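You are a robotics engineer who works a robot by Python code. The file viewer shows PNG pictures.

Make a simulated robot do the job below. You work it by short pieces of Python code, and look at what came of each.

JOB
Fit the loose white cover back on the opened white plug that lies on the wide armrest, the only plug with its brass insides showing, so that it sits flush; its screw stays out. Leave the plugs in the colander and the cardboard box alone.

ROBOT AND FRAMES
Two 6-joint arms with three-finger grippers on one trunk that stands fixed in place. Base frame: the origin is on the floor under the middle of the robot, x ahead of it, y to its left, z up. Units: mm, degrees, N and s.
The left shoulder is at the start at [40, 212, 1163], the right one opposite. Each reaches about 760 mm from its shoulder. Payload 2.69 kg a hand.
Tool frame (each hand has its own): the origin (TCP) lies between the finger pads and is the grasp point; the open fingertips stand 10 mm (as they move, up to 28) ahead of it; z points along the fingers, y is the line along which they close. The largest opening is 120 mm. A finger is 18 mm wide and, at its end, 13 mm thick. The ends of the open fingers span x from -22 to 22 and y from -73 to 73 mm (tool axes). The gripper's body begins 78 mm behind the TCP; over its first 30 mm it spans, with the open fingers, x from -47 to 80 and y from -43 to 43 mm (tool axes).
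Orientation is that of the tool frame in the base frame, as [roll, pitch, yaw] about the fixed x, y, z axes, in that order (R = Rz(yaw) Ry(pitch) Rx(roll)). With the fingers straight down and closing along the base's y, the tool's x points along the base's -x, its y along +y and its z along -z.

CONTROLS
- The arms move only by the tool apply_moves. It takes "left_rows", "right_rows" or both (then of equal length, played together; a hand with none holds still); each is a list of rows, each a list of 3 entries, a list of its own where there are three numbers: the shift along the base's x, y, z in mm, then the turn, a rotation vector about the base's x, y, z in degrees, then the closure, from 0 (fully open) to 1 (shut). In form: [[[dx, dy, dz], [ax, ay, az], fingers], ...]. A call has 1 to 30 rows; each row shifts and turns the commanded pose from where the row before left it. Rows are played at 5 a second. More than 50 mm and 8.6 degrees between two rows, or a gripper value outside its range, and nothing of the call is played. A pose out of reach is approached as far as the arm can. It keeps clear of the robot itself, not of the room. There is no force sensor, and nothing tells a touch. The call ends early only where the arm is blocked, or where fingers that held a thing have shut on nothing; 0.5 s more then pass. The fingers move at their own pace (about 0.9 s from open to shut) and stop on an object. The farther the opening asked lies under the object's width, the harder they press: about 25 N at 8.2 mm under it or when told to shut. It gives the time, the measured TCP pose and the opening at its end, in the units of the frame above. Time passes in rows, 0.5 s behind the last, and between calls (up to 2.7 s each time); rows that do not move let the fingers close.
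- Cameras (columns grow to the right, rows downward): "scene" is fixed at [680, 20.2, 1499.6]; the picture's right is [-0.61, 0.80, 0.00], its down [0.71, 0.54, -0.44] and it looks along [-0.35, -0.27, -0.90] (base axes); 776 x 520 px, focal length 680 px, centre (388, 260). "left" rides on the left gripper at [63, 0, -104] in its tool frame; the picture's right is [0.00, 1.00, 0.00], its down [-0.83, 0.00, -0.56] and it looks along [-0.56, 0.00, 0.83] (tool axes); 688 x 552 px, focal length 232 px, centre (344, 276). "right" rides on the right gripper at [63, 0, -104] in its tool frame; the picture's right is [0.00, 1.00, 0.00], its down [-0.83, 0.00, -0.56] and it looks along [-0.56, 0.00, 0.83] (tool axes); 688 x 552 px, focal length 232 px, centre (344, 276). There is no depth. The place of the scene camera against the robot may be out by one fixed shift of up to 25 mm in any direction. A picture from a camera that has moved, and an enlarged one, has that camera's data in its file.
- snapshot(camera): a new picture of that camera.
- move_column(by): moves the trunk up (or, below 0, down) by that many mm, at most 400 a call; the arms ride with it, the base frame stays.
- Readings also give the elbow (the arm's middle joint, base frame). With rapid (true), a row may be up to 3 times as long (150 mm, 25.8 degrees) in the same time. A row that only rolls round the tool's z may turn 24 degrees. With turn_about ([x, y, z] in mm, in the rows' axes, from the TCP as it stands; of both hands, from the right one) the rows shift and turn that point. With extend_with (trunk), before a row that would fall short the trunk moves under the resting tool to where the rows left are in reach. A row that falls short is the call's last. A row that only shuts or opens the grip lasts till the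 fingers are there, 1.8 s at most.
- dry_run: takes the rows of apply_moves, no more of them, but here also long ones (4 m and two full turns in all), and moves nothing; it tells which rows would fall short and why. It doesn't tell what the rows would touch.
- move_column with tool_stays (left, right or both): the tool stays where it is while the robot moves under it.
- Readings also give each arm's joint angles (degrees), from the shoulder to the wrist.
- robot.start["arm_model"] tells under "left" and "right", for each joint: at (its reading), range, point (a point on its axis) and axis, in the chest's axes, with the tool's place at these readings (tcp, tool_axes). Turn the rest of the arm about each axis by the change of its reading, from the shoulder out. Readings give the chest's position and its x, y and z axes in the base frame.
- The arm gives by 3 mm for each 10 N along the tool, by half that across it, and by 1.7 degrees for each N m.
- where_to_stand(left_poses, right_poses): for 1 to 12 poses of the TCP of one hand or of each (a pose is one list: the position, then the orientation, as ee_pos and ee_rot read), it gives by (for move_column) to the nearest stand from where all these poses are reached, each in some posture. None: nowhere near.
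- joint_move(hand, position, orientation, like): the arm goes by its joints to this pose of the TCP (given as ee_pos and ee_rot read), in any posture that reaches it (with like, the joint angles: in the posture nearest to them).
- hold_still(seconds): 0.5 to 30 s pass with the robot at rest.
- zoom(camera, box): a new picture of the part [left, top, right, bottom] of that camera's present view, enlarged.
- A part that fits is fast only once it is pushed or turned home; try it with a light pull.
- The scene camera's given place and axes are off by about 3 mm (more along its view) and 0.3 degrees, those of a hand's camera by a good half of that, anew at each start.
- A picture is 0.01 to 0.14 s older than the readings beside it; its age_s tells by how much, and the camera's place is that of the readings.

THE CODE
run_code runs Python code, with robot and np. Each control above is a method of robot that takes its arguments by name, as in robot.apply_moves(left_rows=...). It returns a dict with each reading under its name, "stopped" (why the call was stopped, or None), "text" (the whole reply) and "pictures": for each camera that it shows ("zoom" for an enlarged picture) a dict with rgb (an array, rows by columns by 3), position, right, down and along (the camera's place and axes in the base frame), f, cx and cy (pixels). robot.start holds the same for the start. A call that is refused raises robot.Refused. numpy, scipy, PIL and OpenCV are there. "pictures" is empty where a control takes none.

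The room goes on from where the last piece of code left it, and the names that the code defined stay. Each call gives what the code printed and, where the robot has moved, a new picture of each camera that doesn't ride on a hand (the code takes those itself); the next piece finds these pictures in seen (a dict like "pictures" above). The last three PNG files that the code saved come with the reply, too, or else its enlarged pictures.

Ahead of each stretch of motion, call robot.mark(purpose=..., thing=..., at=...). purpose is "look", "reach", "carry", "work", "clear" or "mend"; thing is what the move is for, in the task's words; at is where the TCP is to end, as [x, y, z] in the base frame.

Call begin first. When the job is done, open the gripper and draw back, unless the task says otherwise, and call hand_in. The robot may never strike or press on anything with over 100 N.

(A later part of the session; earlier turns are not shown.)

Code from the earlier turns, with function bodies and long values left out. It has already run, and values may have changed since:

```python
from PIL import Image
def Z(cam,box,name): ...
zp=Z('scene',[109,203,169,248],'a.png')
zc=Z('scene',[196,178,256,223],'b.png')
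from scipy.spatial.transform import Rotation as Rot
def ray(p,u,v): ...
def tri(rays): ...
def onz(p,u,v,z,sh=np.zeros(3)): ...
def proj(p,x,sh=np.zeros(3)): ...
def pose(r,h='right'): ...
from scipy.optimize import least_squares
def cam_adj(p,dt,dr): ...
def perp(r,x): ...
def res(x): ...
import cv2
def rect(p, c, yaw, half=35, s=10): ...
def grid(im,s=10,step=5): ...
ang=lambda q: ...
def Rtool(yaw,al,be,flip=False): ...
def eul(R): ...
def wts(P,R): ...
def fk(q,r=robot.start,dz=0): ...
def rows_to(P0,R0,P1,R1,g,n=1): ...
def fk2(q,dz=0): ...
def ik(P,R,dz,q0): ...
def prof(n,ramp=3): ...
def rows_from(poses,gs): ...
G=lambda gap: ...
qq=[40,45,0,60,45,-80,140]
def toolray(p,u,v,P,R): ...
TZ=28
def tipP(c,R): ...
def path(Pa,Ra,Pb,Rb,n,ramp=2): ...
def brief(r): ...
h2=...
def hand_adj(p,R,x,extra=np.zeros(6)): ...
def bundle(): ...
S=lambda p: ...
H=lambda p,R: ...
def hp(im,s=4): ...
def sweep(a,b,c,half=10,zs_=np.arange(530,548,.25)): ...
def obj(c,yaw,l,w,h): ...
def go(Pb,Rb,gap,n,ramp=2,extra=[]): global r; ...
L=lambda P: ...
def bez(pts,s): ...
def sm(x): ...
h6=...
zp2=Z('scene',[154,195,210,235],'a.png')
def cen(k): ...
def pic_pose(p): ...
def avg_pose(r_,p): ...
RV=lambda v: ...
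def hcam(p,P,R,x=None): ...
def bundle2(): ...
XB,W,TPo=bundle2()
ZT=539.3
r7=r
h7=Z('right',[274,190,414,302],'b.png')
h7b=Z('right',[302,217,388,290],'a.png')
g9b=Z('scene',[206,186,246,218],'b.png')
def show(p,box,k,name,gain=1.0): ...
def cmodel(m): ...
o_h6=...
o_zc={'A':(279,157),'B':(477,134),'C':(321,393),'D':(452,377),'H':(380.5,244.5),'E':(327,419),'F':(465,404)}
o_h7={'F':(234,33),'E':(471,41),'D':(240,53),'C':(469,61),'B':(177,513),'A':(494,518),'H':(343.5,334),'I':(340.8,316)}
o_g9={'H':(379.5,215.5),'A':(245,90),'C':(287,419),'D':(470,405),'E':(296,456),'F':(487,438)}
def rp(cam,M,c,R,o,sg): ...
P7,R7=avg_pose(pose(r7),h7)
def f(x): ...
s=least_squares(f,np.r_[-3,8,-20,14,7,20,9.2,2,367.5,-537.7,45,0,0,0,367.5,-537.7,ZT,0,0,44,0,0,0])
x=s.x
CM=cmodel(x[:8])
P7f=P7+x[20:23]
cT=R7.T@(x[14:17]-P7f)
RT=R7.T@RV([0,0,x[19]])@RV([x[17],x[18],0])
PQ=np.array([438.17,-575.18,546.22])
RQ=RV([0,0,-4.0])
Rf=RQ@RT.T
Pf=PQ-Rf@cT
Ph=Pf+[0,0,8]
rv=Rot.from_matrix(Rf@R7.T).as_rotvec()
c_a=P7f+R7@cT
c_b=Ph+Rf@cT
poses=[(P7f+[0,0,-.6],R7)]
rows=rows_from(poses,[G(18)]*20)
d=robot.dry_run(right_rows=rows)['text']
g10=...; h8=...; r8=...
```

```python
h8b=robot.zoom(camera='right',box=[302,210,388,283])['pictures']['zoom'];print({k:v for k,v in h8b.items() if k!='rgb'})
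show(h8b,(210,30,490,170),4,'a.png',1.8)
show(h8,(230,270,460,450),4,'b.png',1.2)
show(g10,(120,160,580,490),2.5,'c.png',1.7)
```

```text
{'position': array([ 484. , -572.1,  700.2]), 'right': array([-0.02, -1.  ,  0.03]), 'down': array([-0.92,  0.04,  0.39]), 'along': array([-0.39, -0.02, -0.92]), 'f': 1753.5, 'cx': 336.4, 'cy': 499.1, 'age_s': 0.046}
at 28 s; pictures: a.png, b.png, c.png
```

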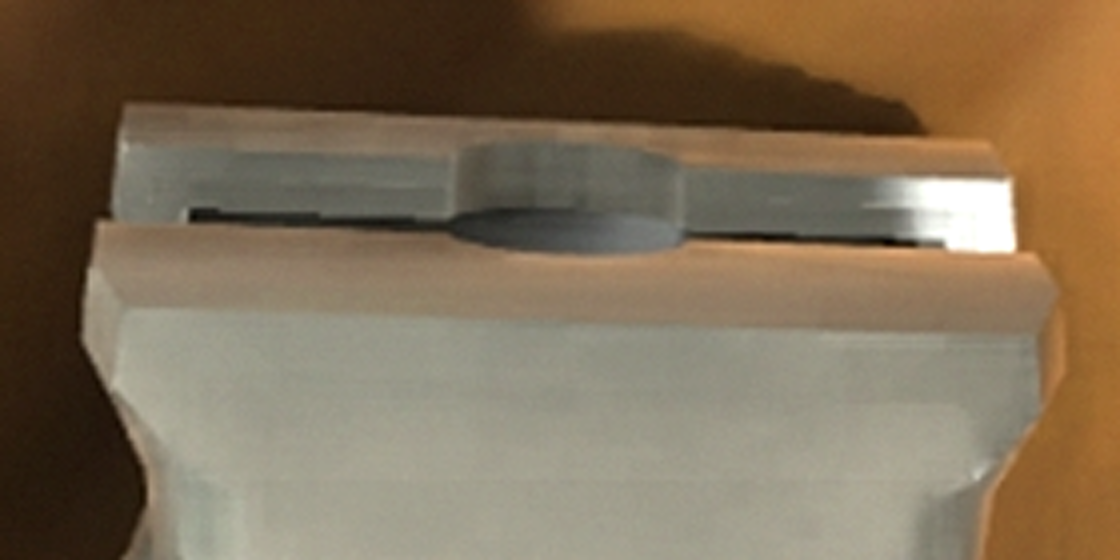

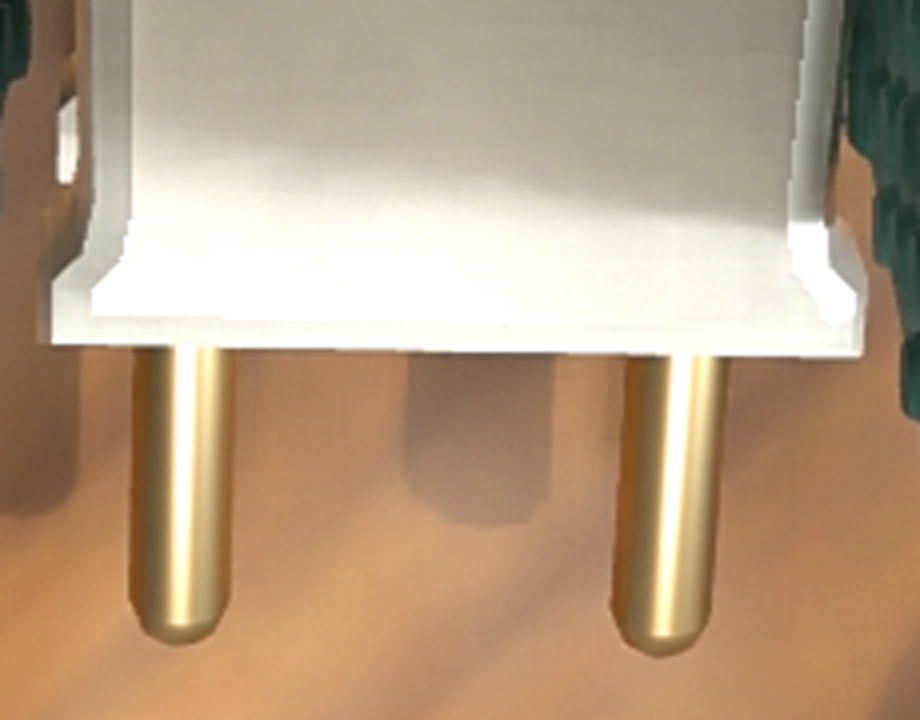

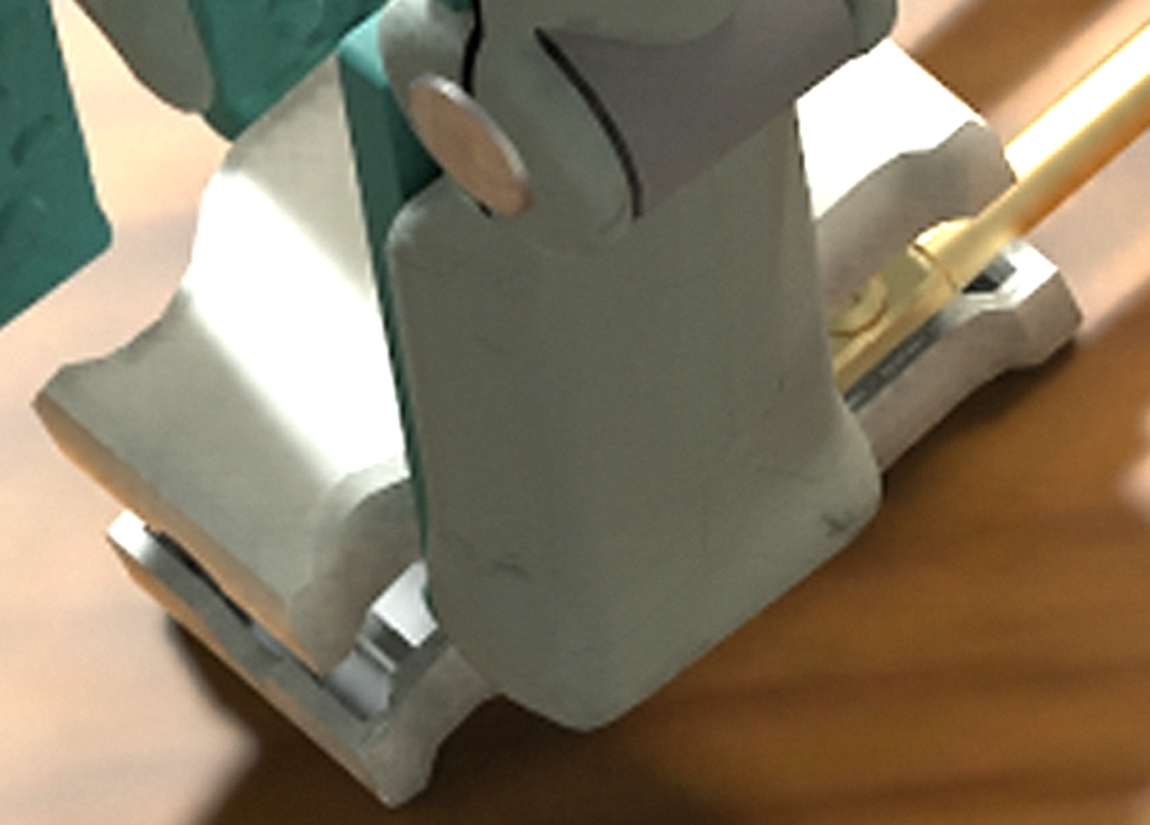

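```python
Rp=RV([0,0,-3.06]);cp=np.array([492.24,-614.01,546.21])
pinL=Rp.T@(tri([ray(S(zp),618,162),ray(hcam(h2,*TPo[2]),278,481)])[0]-cp);pinR=Rp.T@(tri([ray(S(zp),527,87),ray(hcam(h2,*TPo[2]),402.5,480)])[0]-cp);print(pinL,pinR)
pl=(pinL[0]+pinR[0])/2;ph_=(pinL[2]+pinR[2])/2;pw=(pinL[1]-pinR[1])/2
PM={'A':(-20.46,-14.52,0),'B':(-20.46,14.52,0),'C':(20.46,-9.62,0),'D':(20.46,9.62,0),'L':(pl,pw,ph_),'R':(pl,-pw,ph_)}
def fitpose(r_,pic,hand_plug,hand_cover,scene_cover):
    Pp,Rp_=avg_pose(pose(r_),pic)
    def un(x):
        P=Pp+x[:3];R=RV(x[3:6])@Rp_;return P,R,P+R@(cT+x[6:9]),R@RT@RV(x[9:12])
    def f(x):
        P,R,c,Rc_=un(x)
        return np.concatenate([x[:3]/.6,x[3:6]/.12,x[6:9]/.4,x[9:12]/.4]+[rp(hcam(p,P,R),PM,PQ,RQ,o,sg) for p,o,sg in hand_plug]+[rp(hcam(p,P,R),CM,c,Rc_,o,sg) for p,o,sg in hand_cover]+[rp(S(p),CM,c,Rc_,o,sg) for p,o,sg in scene_cover])
    s=least_squares(f,np.zeros(12));P,R,c,Rc_=un(s.x)
    print('cost',s.cost,s.fun);print('TCP',P,'cover in plug frame',RQ.T@(c-PQ),Rot.from_matrix(RQ.T@Rc_).as_rotvec(degrees=True))
    return P,R,c,Rc_
P8,R8,c8,Rc8=fitpose(r8,h8,[(h8b,{'D':(240,65.75),'C':(463,74.25)},.8),(h8,{'L':(274.75,419),'R':(395.25,422),'B':(244.5,315.5)},1)],
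 [(h8b,{'F':(234.75,85.5),'E':(469.5,93.5),'D':(240.5,106.7),'C':(469,113.7)},.8),(h8,{'B':(243,355.75),'A':(444.5,359),'H':(348.7,243.5)},.8)],
 [(g10,{'C':(133.6,321.2),'D':(234.8,402.4),'F':(248.8,432),'B':(513.6,208.8)},2)])
```

```text
[-37.93   9.55   0.07] [-37.96  -9.63  -0.21]
cost 13.384683747415778 [-1.19  0.53 -1.67  0.07  0.27  0.18 -0.04  0.08  0.24 -0.25  0.19  0.16
  0.31  0.42 -0.55  1.07 -0.12 -0.45  0.72 -0.63 -0.12  0.2   0.41 -0.09
 -0.97 -0.86 -0.72 -0.2   1.27 -0.02  0.63 -0.18 -0.99  0.48  0.24  0.03
  1.92 -2.47  0.94 -0.4   0.76 -0.23 -1.37  0.08]
TCP [ 440.09 -574.03  585.57] cover in plug frame [-0.21  0.13  7.94] [-0.08 -0.16  0.49]
at 28 s; pictures: none, as the robot has not moved
```

```python
D=np.array([0.2,-0.15,-6.7]);ss=prof(4,1)
rows=[[[float(v) for v in D*(b-a)],[0,float(.1*(b-a)),float(-.45*(b-a))],G(18)] for a,b in zip(ss[:-1],ss[1:])]
robot.mark(purpose='carry',thing='loose white cover',at=L(P8+D))
r=robot.apply_moves(right_rows=rows);brief(r);r9=r
h9=Z('right',[284,210,404,326],'b.png')
g11=Z('scene',[154,195,210,235],'c.png')
h9b=robot.zoom(camera='right',box=[302,210,388,283])['pictures']['zoom']
show(h9b,(210,30,490,170),4,'a.png',1.8)
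show(g11,(120,160,580,490),2.5,'c.png',1.7)
```

```text
t 29.7 stop None P [ 441.9 -574.9  580.3] rot [177.9, -10.7, -1.9] gap 27.2 q [56.8, 43.6, 0.0, 32.1, 25.7, -87.4, 146.0] tip [ 447.06 -576.1   552.81] trunk [0.0, 497.0]
b.png (552, 688, 3) {'position': array([ 483.8, -571.5,  693.7]), 'right': array([-0.03, -1.  ,  0.04]), 'down': array([-0.92,  0.05,  0.39]), 'along': array([-0.39, -0.02, -0.92]), 'f': 1103.5, 'cx': 344.0, 'cy': 314.1, 'age_s': 0.024}
c.png (520, 776, 3) {'position': array([ 680. ,   20.2, 1499.6]), 'right': array([-0.61,  0.8 ,  0.  ]), 'down': array([ 0.71,  0.54, -0.44]), 'along': array([-0.35, -0.27, -0.9 ]), 'f': 8835.9, 'cx': 3066.0, 'cy': 845.0, 'age_s': 0.04}
at 30 s; pictures: scene, b.png, a.png, c.png
```

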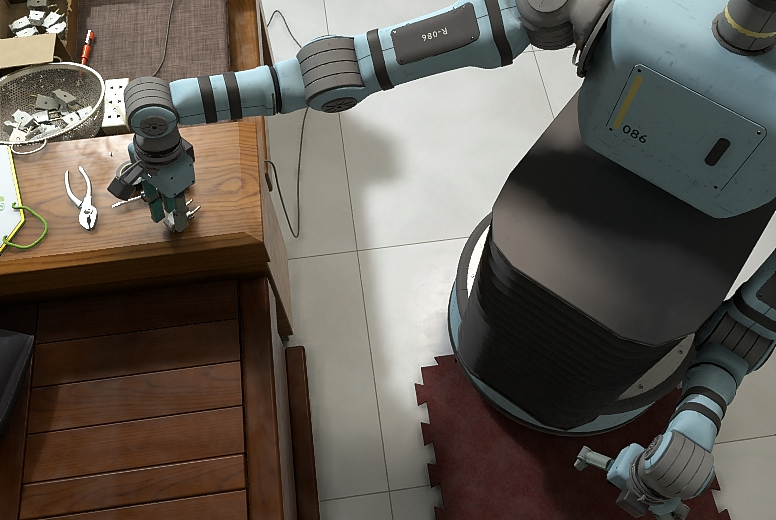

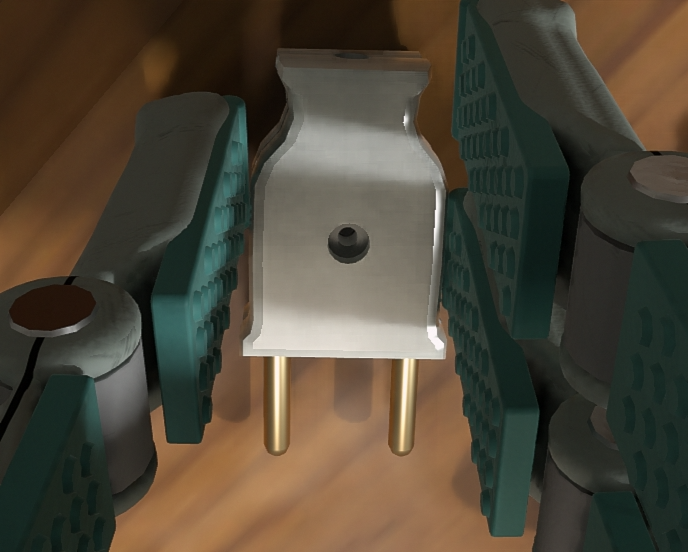

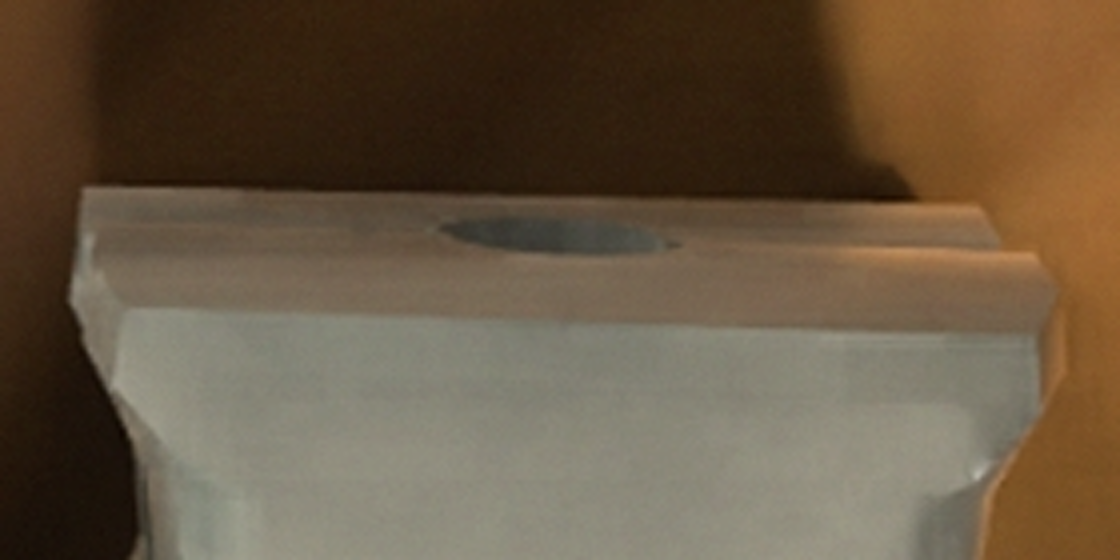

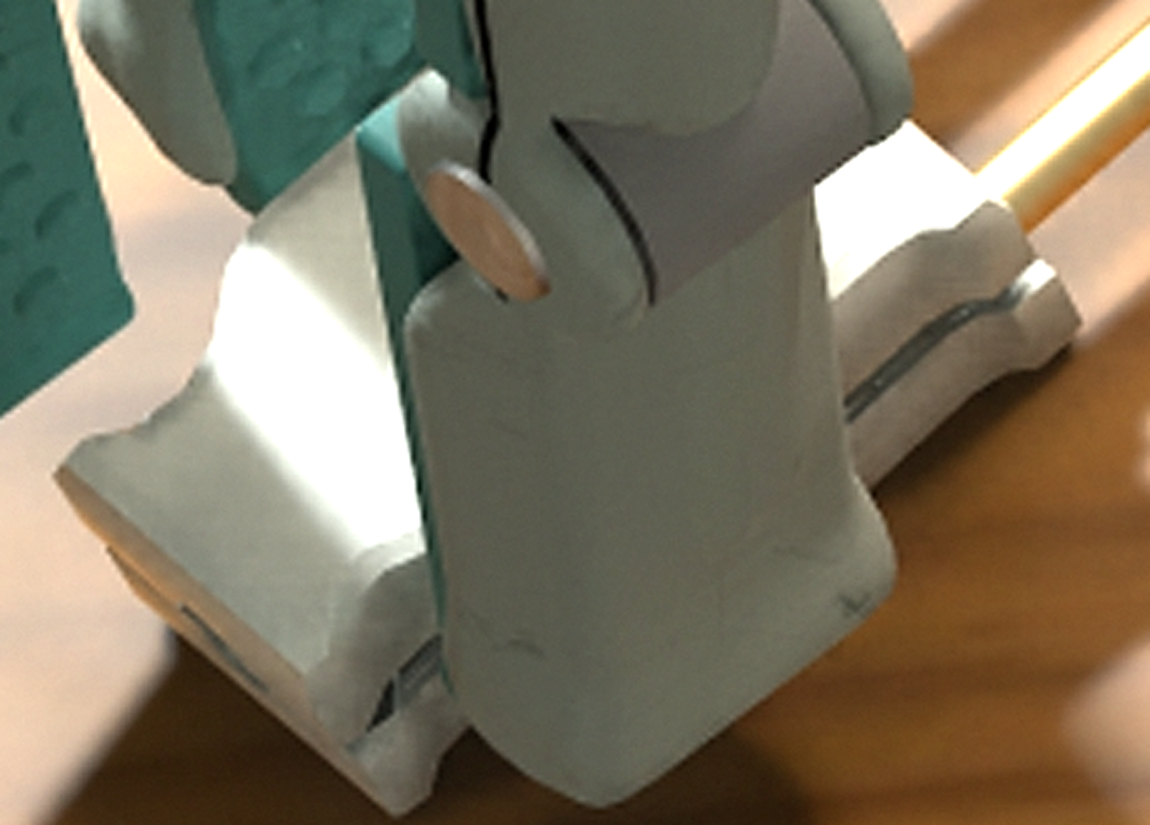

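```python
def shift(a,b,box):
    A=a['rgb'][box[1]:box[3],box[0]:box[2]].astype('f4').mean(2);B=b['rgb'][box[1]-12:box[3]+12,box[0]-12:box[2]+12].astype('f4').mean(2)
    m=cv2.matchTemplate(B,A,cv2.TM_CCOEFF_NORMED);m2=cv2.resize(m,None,fx=10,fy=10,interpolation=cv2.INTER_CUBIC);i=np.unravel_index(m2.argmax(),m2.shape)
    return (i[1]+.5)/10-12.5,(i[0]+.5)/10-12.5,m.max()
for n,b in [('pinR',(490,40,545,100)),('pinL',(595,130,650,185)),('B',(530,275,565,315)),('D',(262,465,300,495)),('wood',(600,20,760,110))]:
    print(n,shift(zp2,g10,b),shift(g10,g11,b))
show(h9,(230,290,460,470),4,'b.png',1.1)
gA=robot.zoom(camera='scene',box=[163,216,183,234])['pictures']['zoom'];show(gA,(0,0,776,520),1,'a.png',1.8)
gB=robot.zoom(camera='scene',box=[184,204,204,222])['pictures']['zoom'];show(gB,(0,0,776,520),1,'c.png',1.5)
```

```text
pinR (np.float64(0.34999999999999964), np.float64(0.25), np.float32(0.98328)) (np.float64(-3.5500000000000007), np.float64(2.25), np.float32(0.9961931))
pinL (np.float64(0.75), np.float64(0.5500000000000007), np.float32(0.9511884)) (np.float64(-1.6500000000000004), np.float64(0.5500000000000007), np.float32(0.9971613))
B (np.float64(0.25), np.float64(-0.4499999999999993), np.float32(0.94944257)) (np.float64(-0.4499999999999993), np.float64(1.3499999999999996), np.float32(0.9746718))
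D (np.float64(0.34999999999999964), np.float64(0.34999999999999964), np.float32(0.908094)) (np.float64(1.3499999999999996), np.float64(3.75), np.float32(0.9802256))
wood (np.float64(12.350000000000001), np.float64(-12.35), np.float32(0.2658286)) (np.float64(0.05000000000000071), np.float64(-0.05000000000000071), np.float32(0.9578615))
at 30 s; pictures: b.png, a.png, c.png
```

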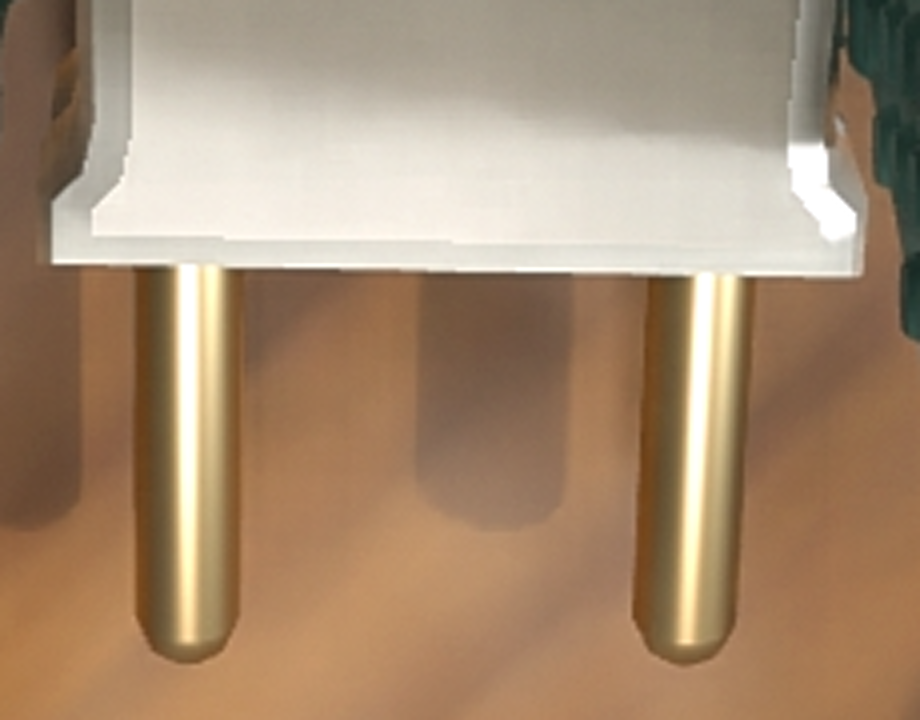

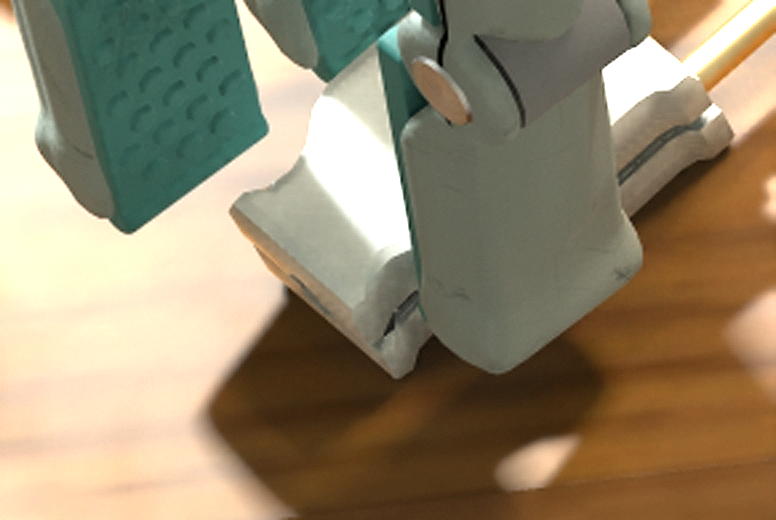

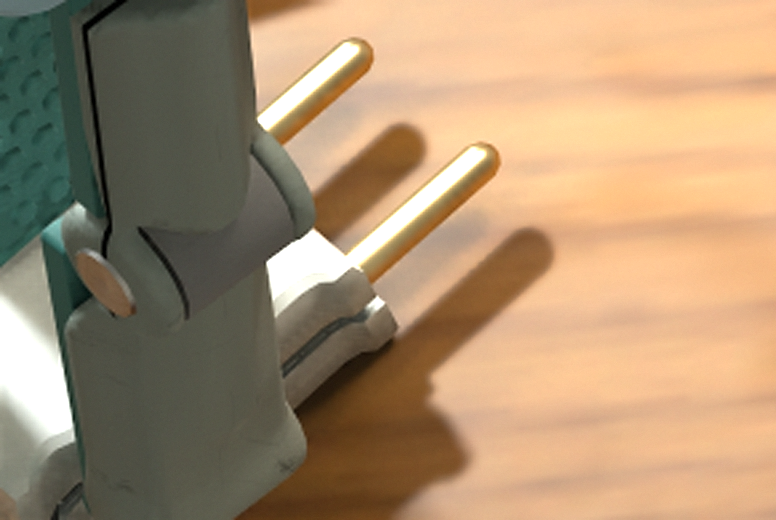

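```python
rows=[[[-0.1,0.25,-0.3],[0,0,0.7],G(18)],[[0,0,-1.0],[0,0,0],G(18)]]+[[[0,0,-1.5],[0,0,0],G(18)]]*4+[[[0,0,0],[0,0,0],G(18)]]
robot.mark(purpose='work',thing='loose white cover',at=[440.3,-573.9,577.5])
r=robot.apply_moves(right_rows=rows);brief(r);r10=r
def look():
    h=robot.zoom(camera='right',box=[284,210,404,326])['pictures']['zoom'];print(pic_pose(h)[0])
    g=robot.zoom(camera='scene',box=[154,195,210,235])['pictures']['zoom']
    hb=robot.zoom(camera='right',box=[302,210,388,283])['pictures']['zoom']
    show(h,(0,0,688,552),1,'b.png');show(hb,(210,30,490,170),4,'a.png',1.8);show(g,(100,20,700,500),2,'c.png',1.6)
    return h,hb,g
h10,h10b,g12=look()
```

```text
t 31.2 stop None P [ 440.7 -573.3  577.8] rot [177.8, -11.1, -1.1] gap 27.2 q [56.2, 43.7, 0.0, 32.0, 26.4, -86.6, 145.3] tip [ 446.07 -574.48  550.34] trunk [0.0, 497.0]
[ 440.51 -573.29  578.  ]
at 31 s; pictures: scene, b.png, a.png, c.png
```

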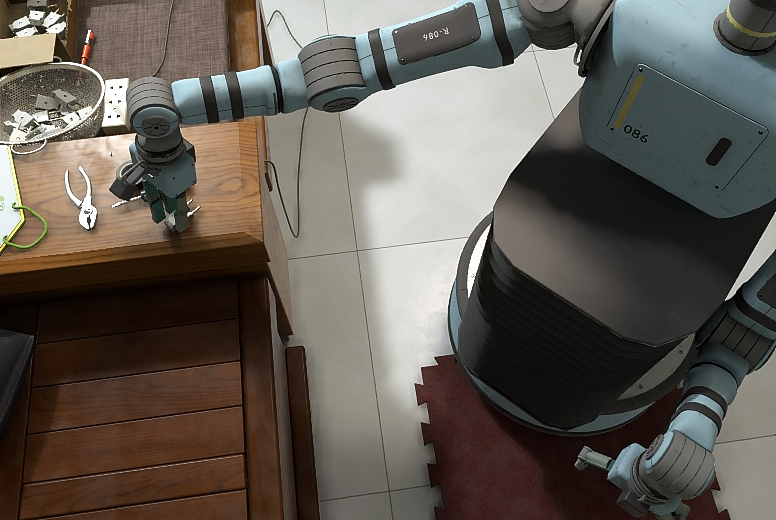

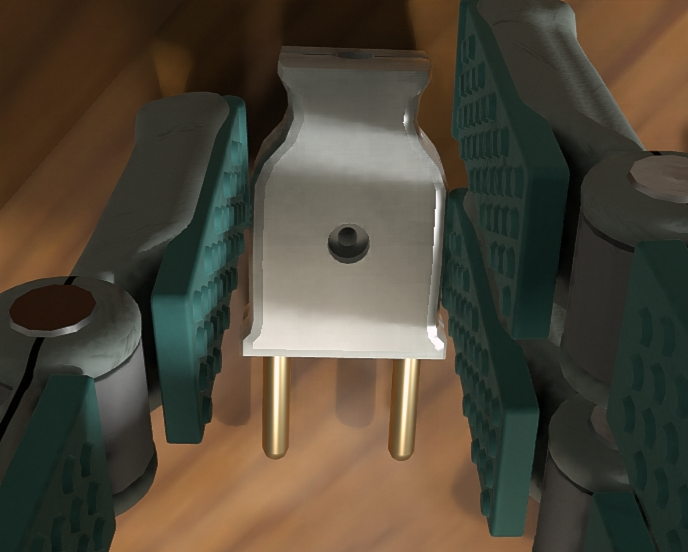

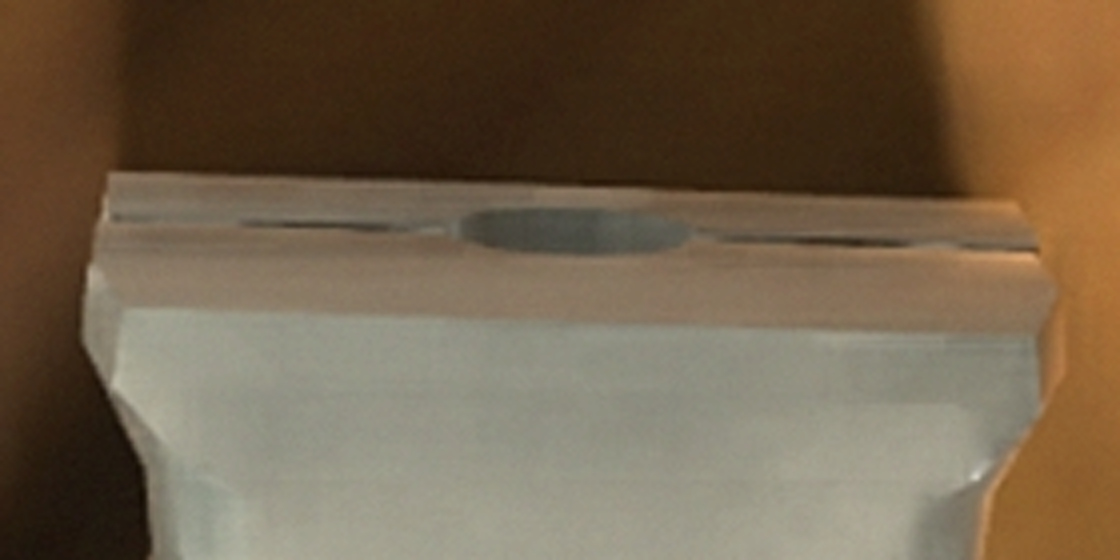

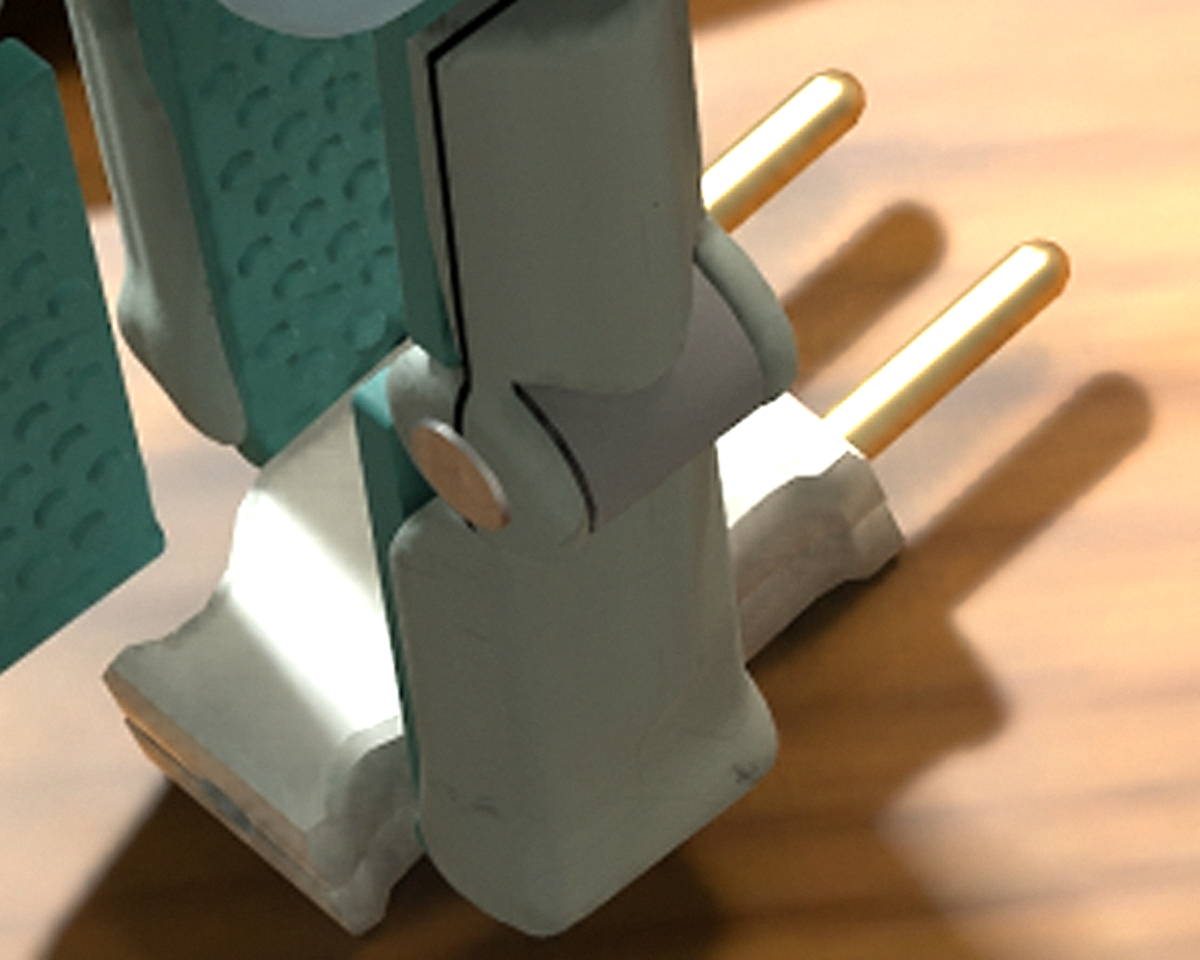

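```python
rows=[[[0,0,d],[0,0,0],G(18)] for d in (2.5,3,2.5,2,1)]
robot.mark(purpose='work',thing='loose white cover',at=[440.3,-573.9,582.7])
r=robot.apply_moves(right_rows=rows);brief(r);r11=r
h11,h11b,g13=look()
for n,b in [('pinR',(490,40,545,100)),('pinL',(595,130,650,185))]: print(n,shift(g12,g13,b))
print(shift(h10,h11,(255,420,295,470)),shift(h10,h11,(380,420,425,470)))
```

```text
t 32.5 stop None P [ 440.6 -573.9  582.3] rot [177.8, -10.8, -1.2] gap 27.2 q [56.1, 44.0, 0.0, 33.7, 26.5, -88.3, 145.9] tip [ 445.82 -575.08  554.82] trunk [0.0, 497.0]
[ 439.83 -573.42  582.32]
pinR (np.float64(1.3499999999999996), np.float64(-2.4499999999999993), np.float32(0.99739707))
pinL (np.float64(0.6500000000000004), np.float64(-1.5500000000000007), np.float32(0.99802923))
(np.float64(-2.3499999999999996), np.float64(-12.35), np.float32(0.87248844)) (np.float64(-5.75), np.float64(-12.35), np.float32(0.88787127))
at 33 s; pictures: scene, b.png, a.png, c.png
```

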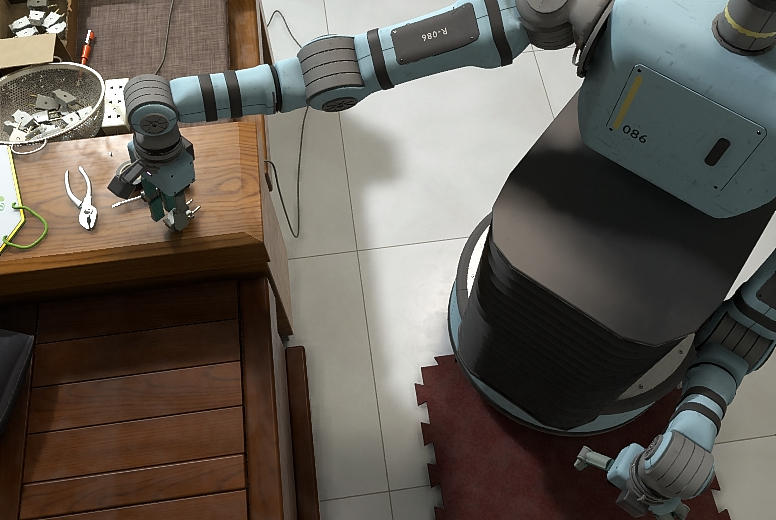

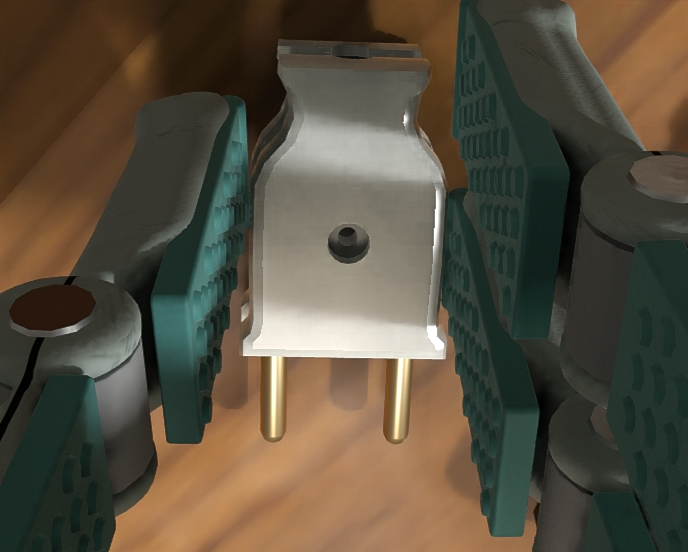

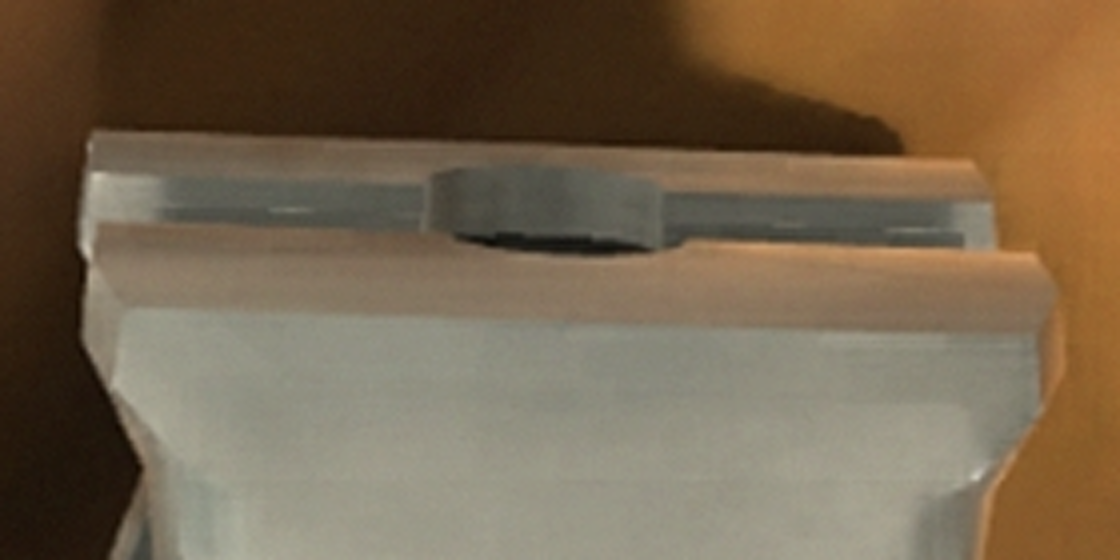

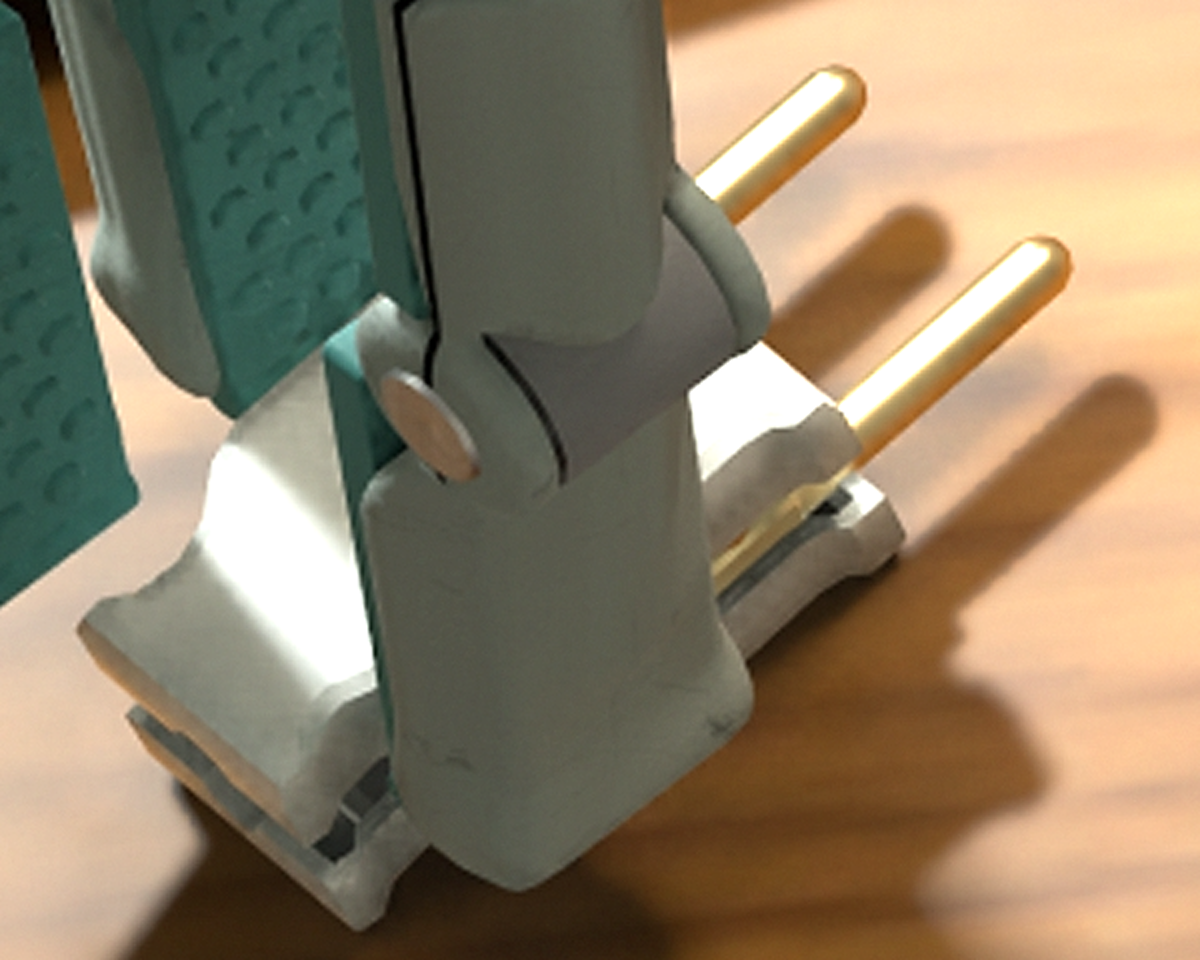

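```python
show(g12,(140,330,330,500),5,'a.png',1.8)
show(g12,(440,190,580,360),5,'b.png',1.6)
show(g13,(120,160,580,500),2.5,'c.png',1.7)
```

```text
at 33 s; pictures: a.png, b.png, c.png
```

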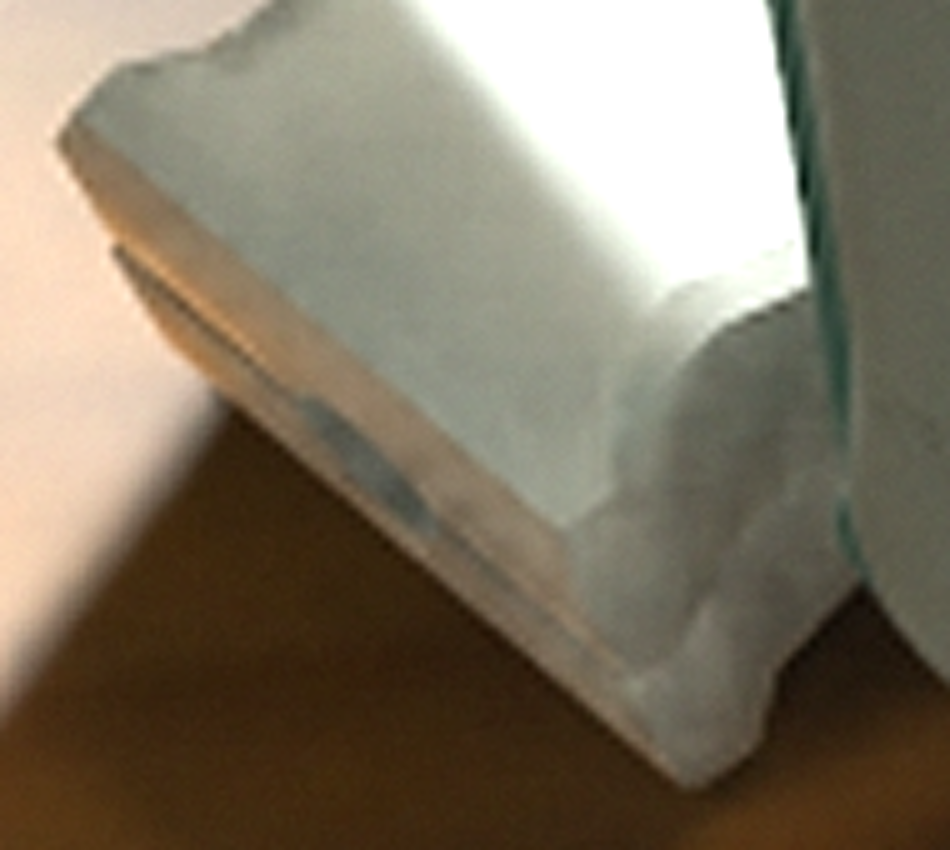

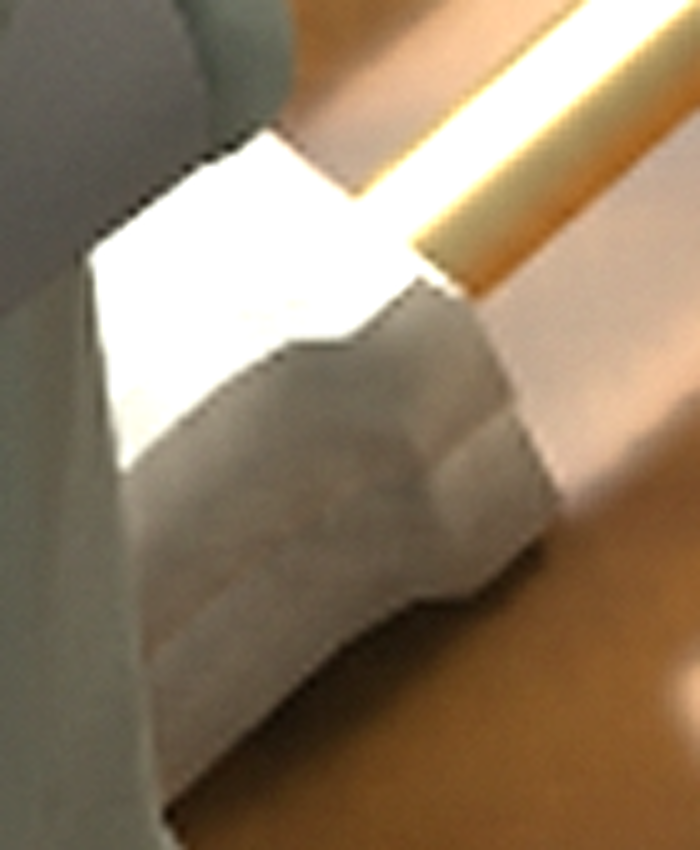

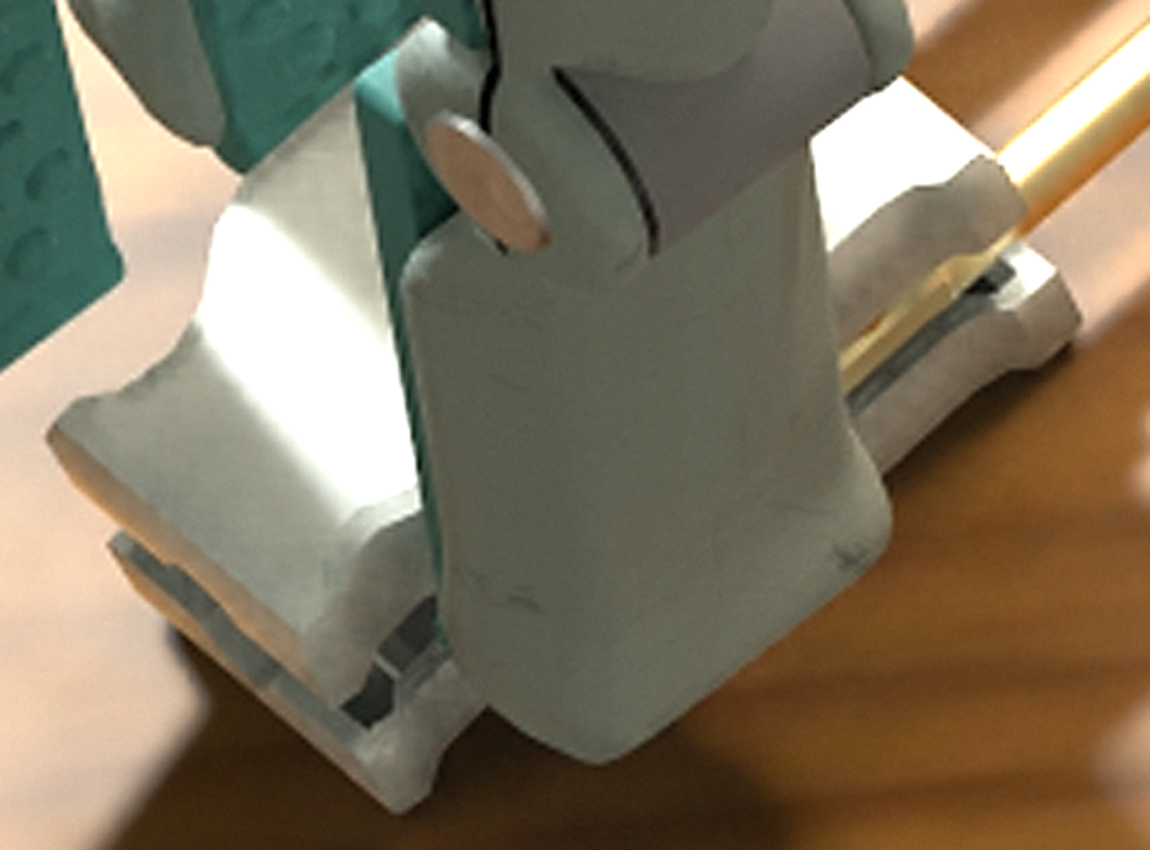

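```python
g_=G(18)
rows=[[[0,0.1,3],[0,0,0],g_],[[0,0.15,3],[0,0,0],g_],[[0,0.1,1],[0,0,0],g_],[[0,0,-1],[0,0,0],g_],[[0,0,-3],[0,0,0],g_],[[0,0,-3.5],[0,0,0],g_],[[0,0,-2.5],[0,0,0],g_],[[0,0,-1.8],[0,0,0],g_]]
rows+=[[[0.17,-0.04,-2],[0,0,0],g_]]*6+[[[0,0,0],[0,0,0],g_]]*2
robot.mark(purpose='work',thing='loose white cover',at=[440.4,-573.4,577.6])
r=robot.apply_moves(right_rows=rows);brief(r);r12=r
h12,h12b,g14=look()
```

```text
t 35.8 stop None P [ 441.4 -573.7  576.3] rot [177.6, -11.2, -1.1] gap 27.7 q [57.0, 43.4, 0.0, 30.3, 25.7, -85.5, 144.8] tip [ 446.81 -574.98  548.86] trunk [0.0, 497.0]
[ 440.41 -573.36  577.34]
at 36 s; pictures: scene, b.png, a.png, c.png
```

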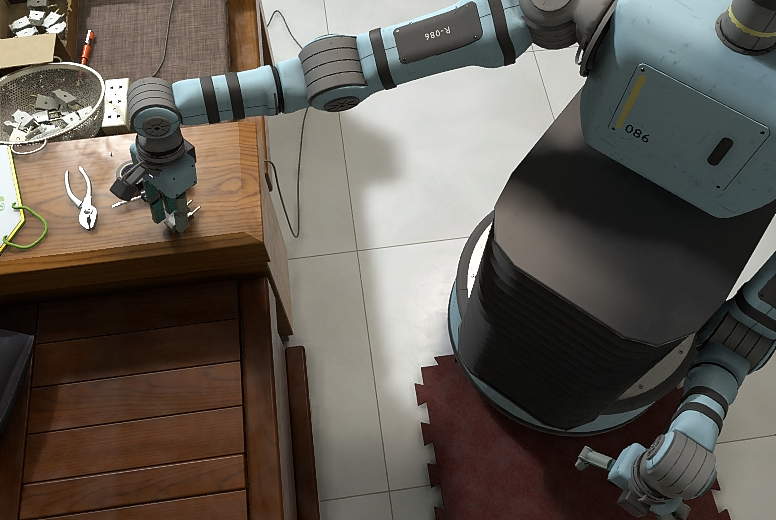

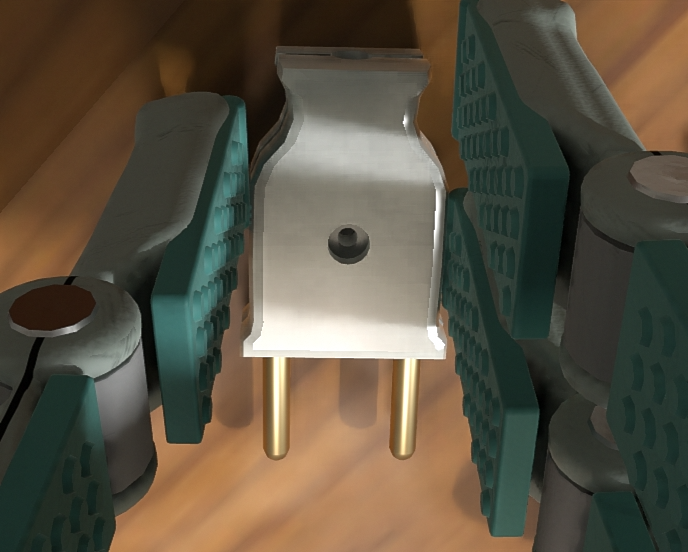

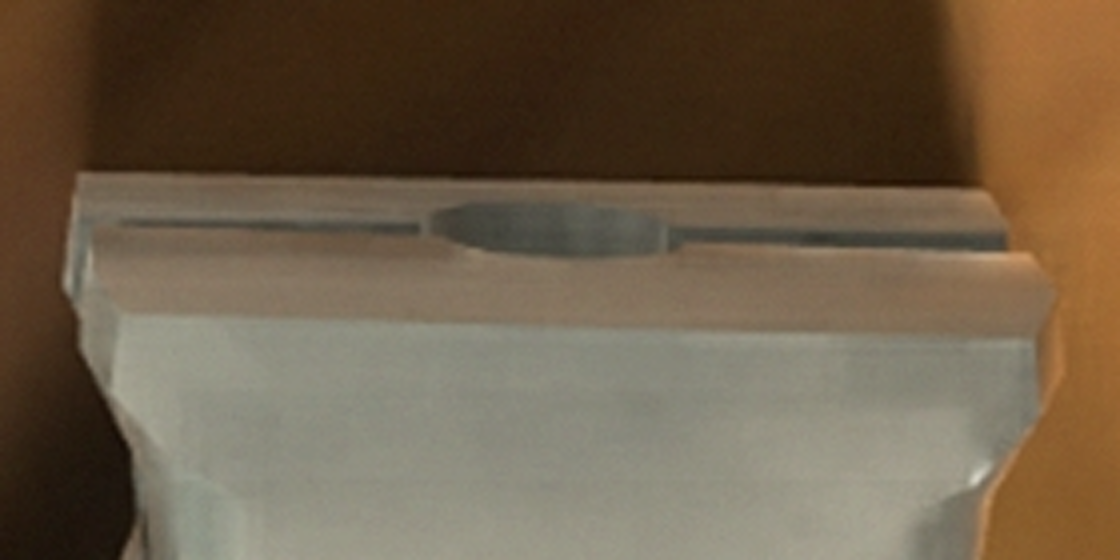

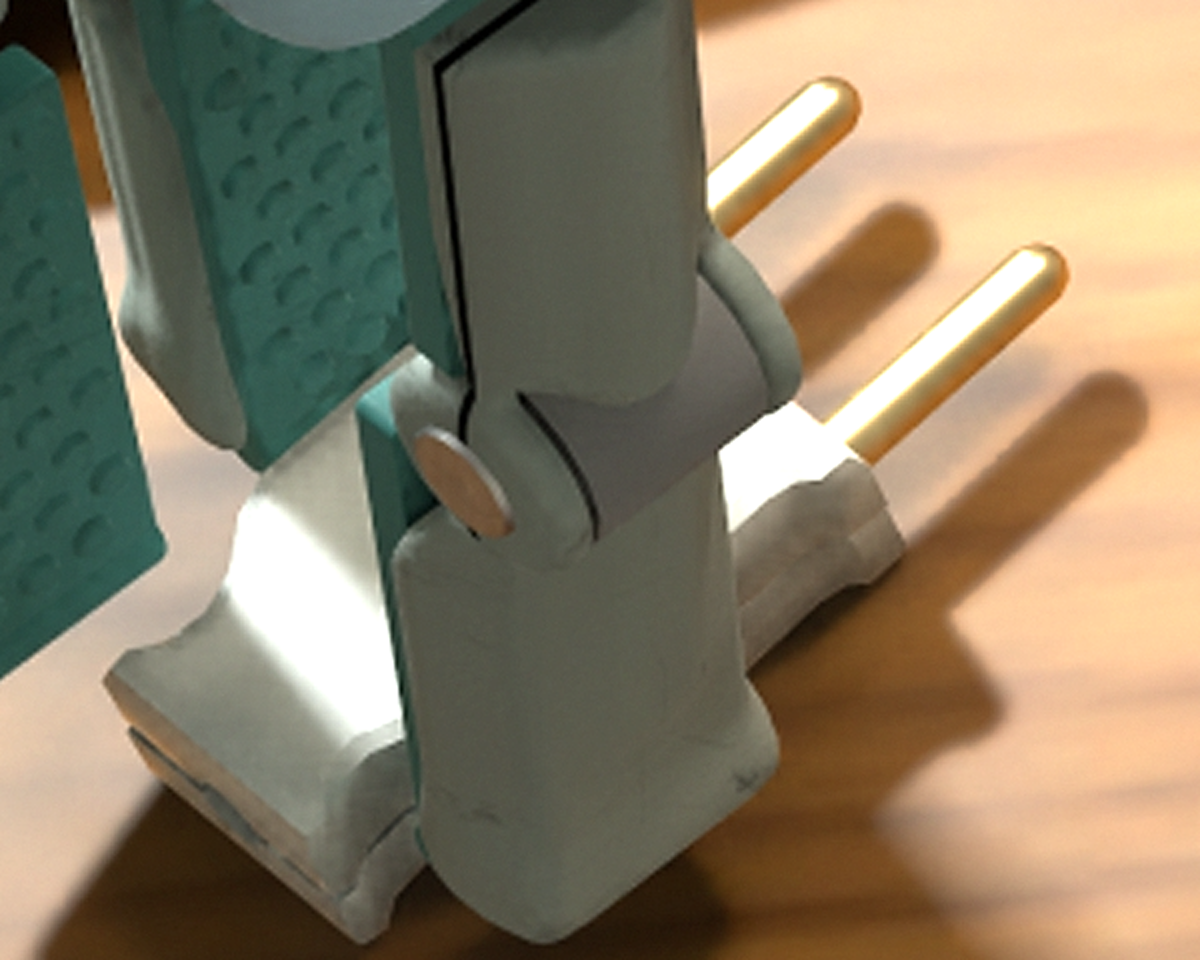

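```python
rows=[[[-0.255,0.06,3],[0,0,0],g_]]*4+[[[0,0,2],[0,0,0],g_],[[0,0,1],[0,0,0],g_]]
robot.mark(purpose='work',thing='loose white cover',at=[440.3,-573.5,580.7])
r=robot.apply_moves(right_rows=rows);brief(r);r13=r
h13,h13b,g15=look()
for n,b in [('pinR',(490,40,545,100)),('pinL',(595,130,650,185)),('B',(530,275,565,315)),('D',(262,465,300,495))]: print(n,shift(g13,g14,b),shift(g13,g15,b))
```

```text
t 37.2 stop None P [ 441.5 -573.4  580.7] rot [178.0, -10.9, -1.0] gap 27.7 q [55.9, 43.9, 0.0, 33.5, 26.6, -87.9, 145.8] tip [ 446.77 -574.47  553.22] trunk [0.0, 497.0]
[ 441.06 -573.77  580.76]
pinR (np.float64(-2.6500000000000004), np.float64(5.449999999999999), np.float32(0.9951841)) (np.float64(-3.3499999999999996), np.float64(2.6500000000000004), np.float32(0.99253863))
pinL (np.float64(-1.6500000000000004), np.float64(4.25), np.float32(0.99391645)) (np.float64(-1.6500000000000004), np.float64(1.3499999999999996), np.float32(0.99341595))
B (np.float64(-2.1500000000000004), np.float64(1.5500000000000007), np.float32(0.8635517)) (np.float64(0.34999999999999964), np.float64(2.25), np.float32(0.95151037))
D (np.float64(1.5500000000000007), np.float64(6.649999999999999), np.float32(0.9782838)) (np.float64(2.4499999999999993), np.float64(5.25), np.float32(0.98502153))
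at 37 s; pictures: scene, b.png, a.png, c.png
```

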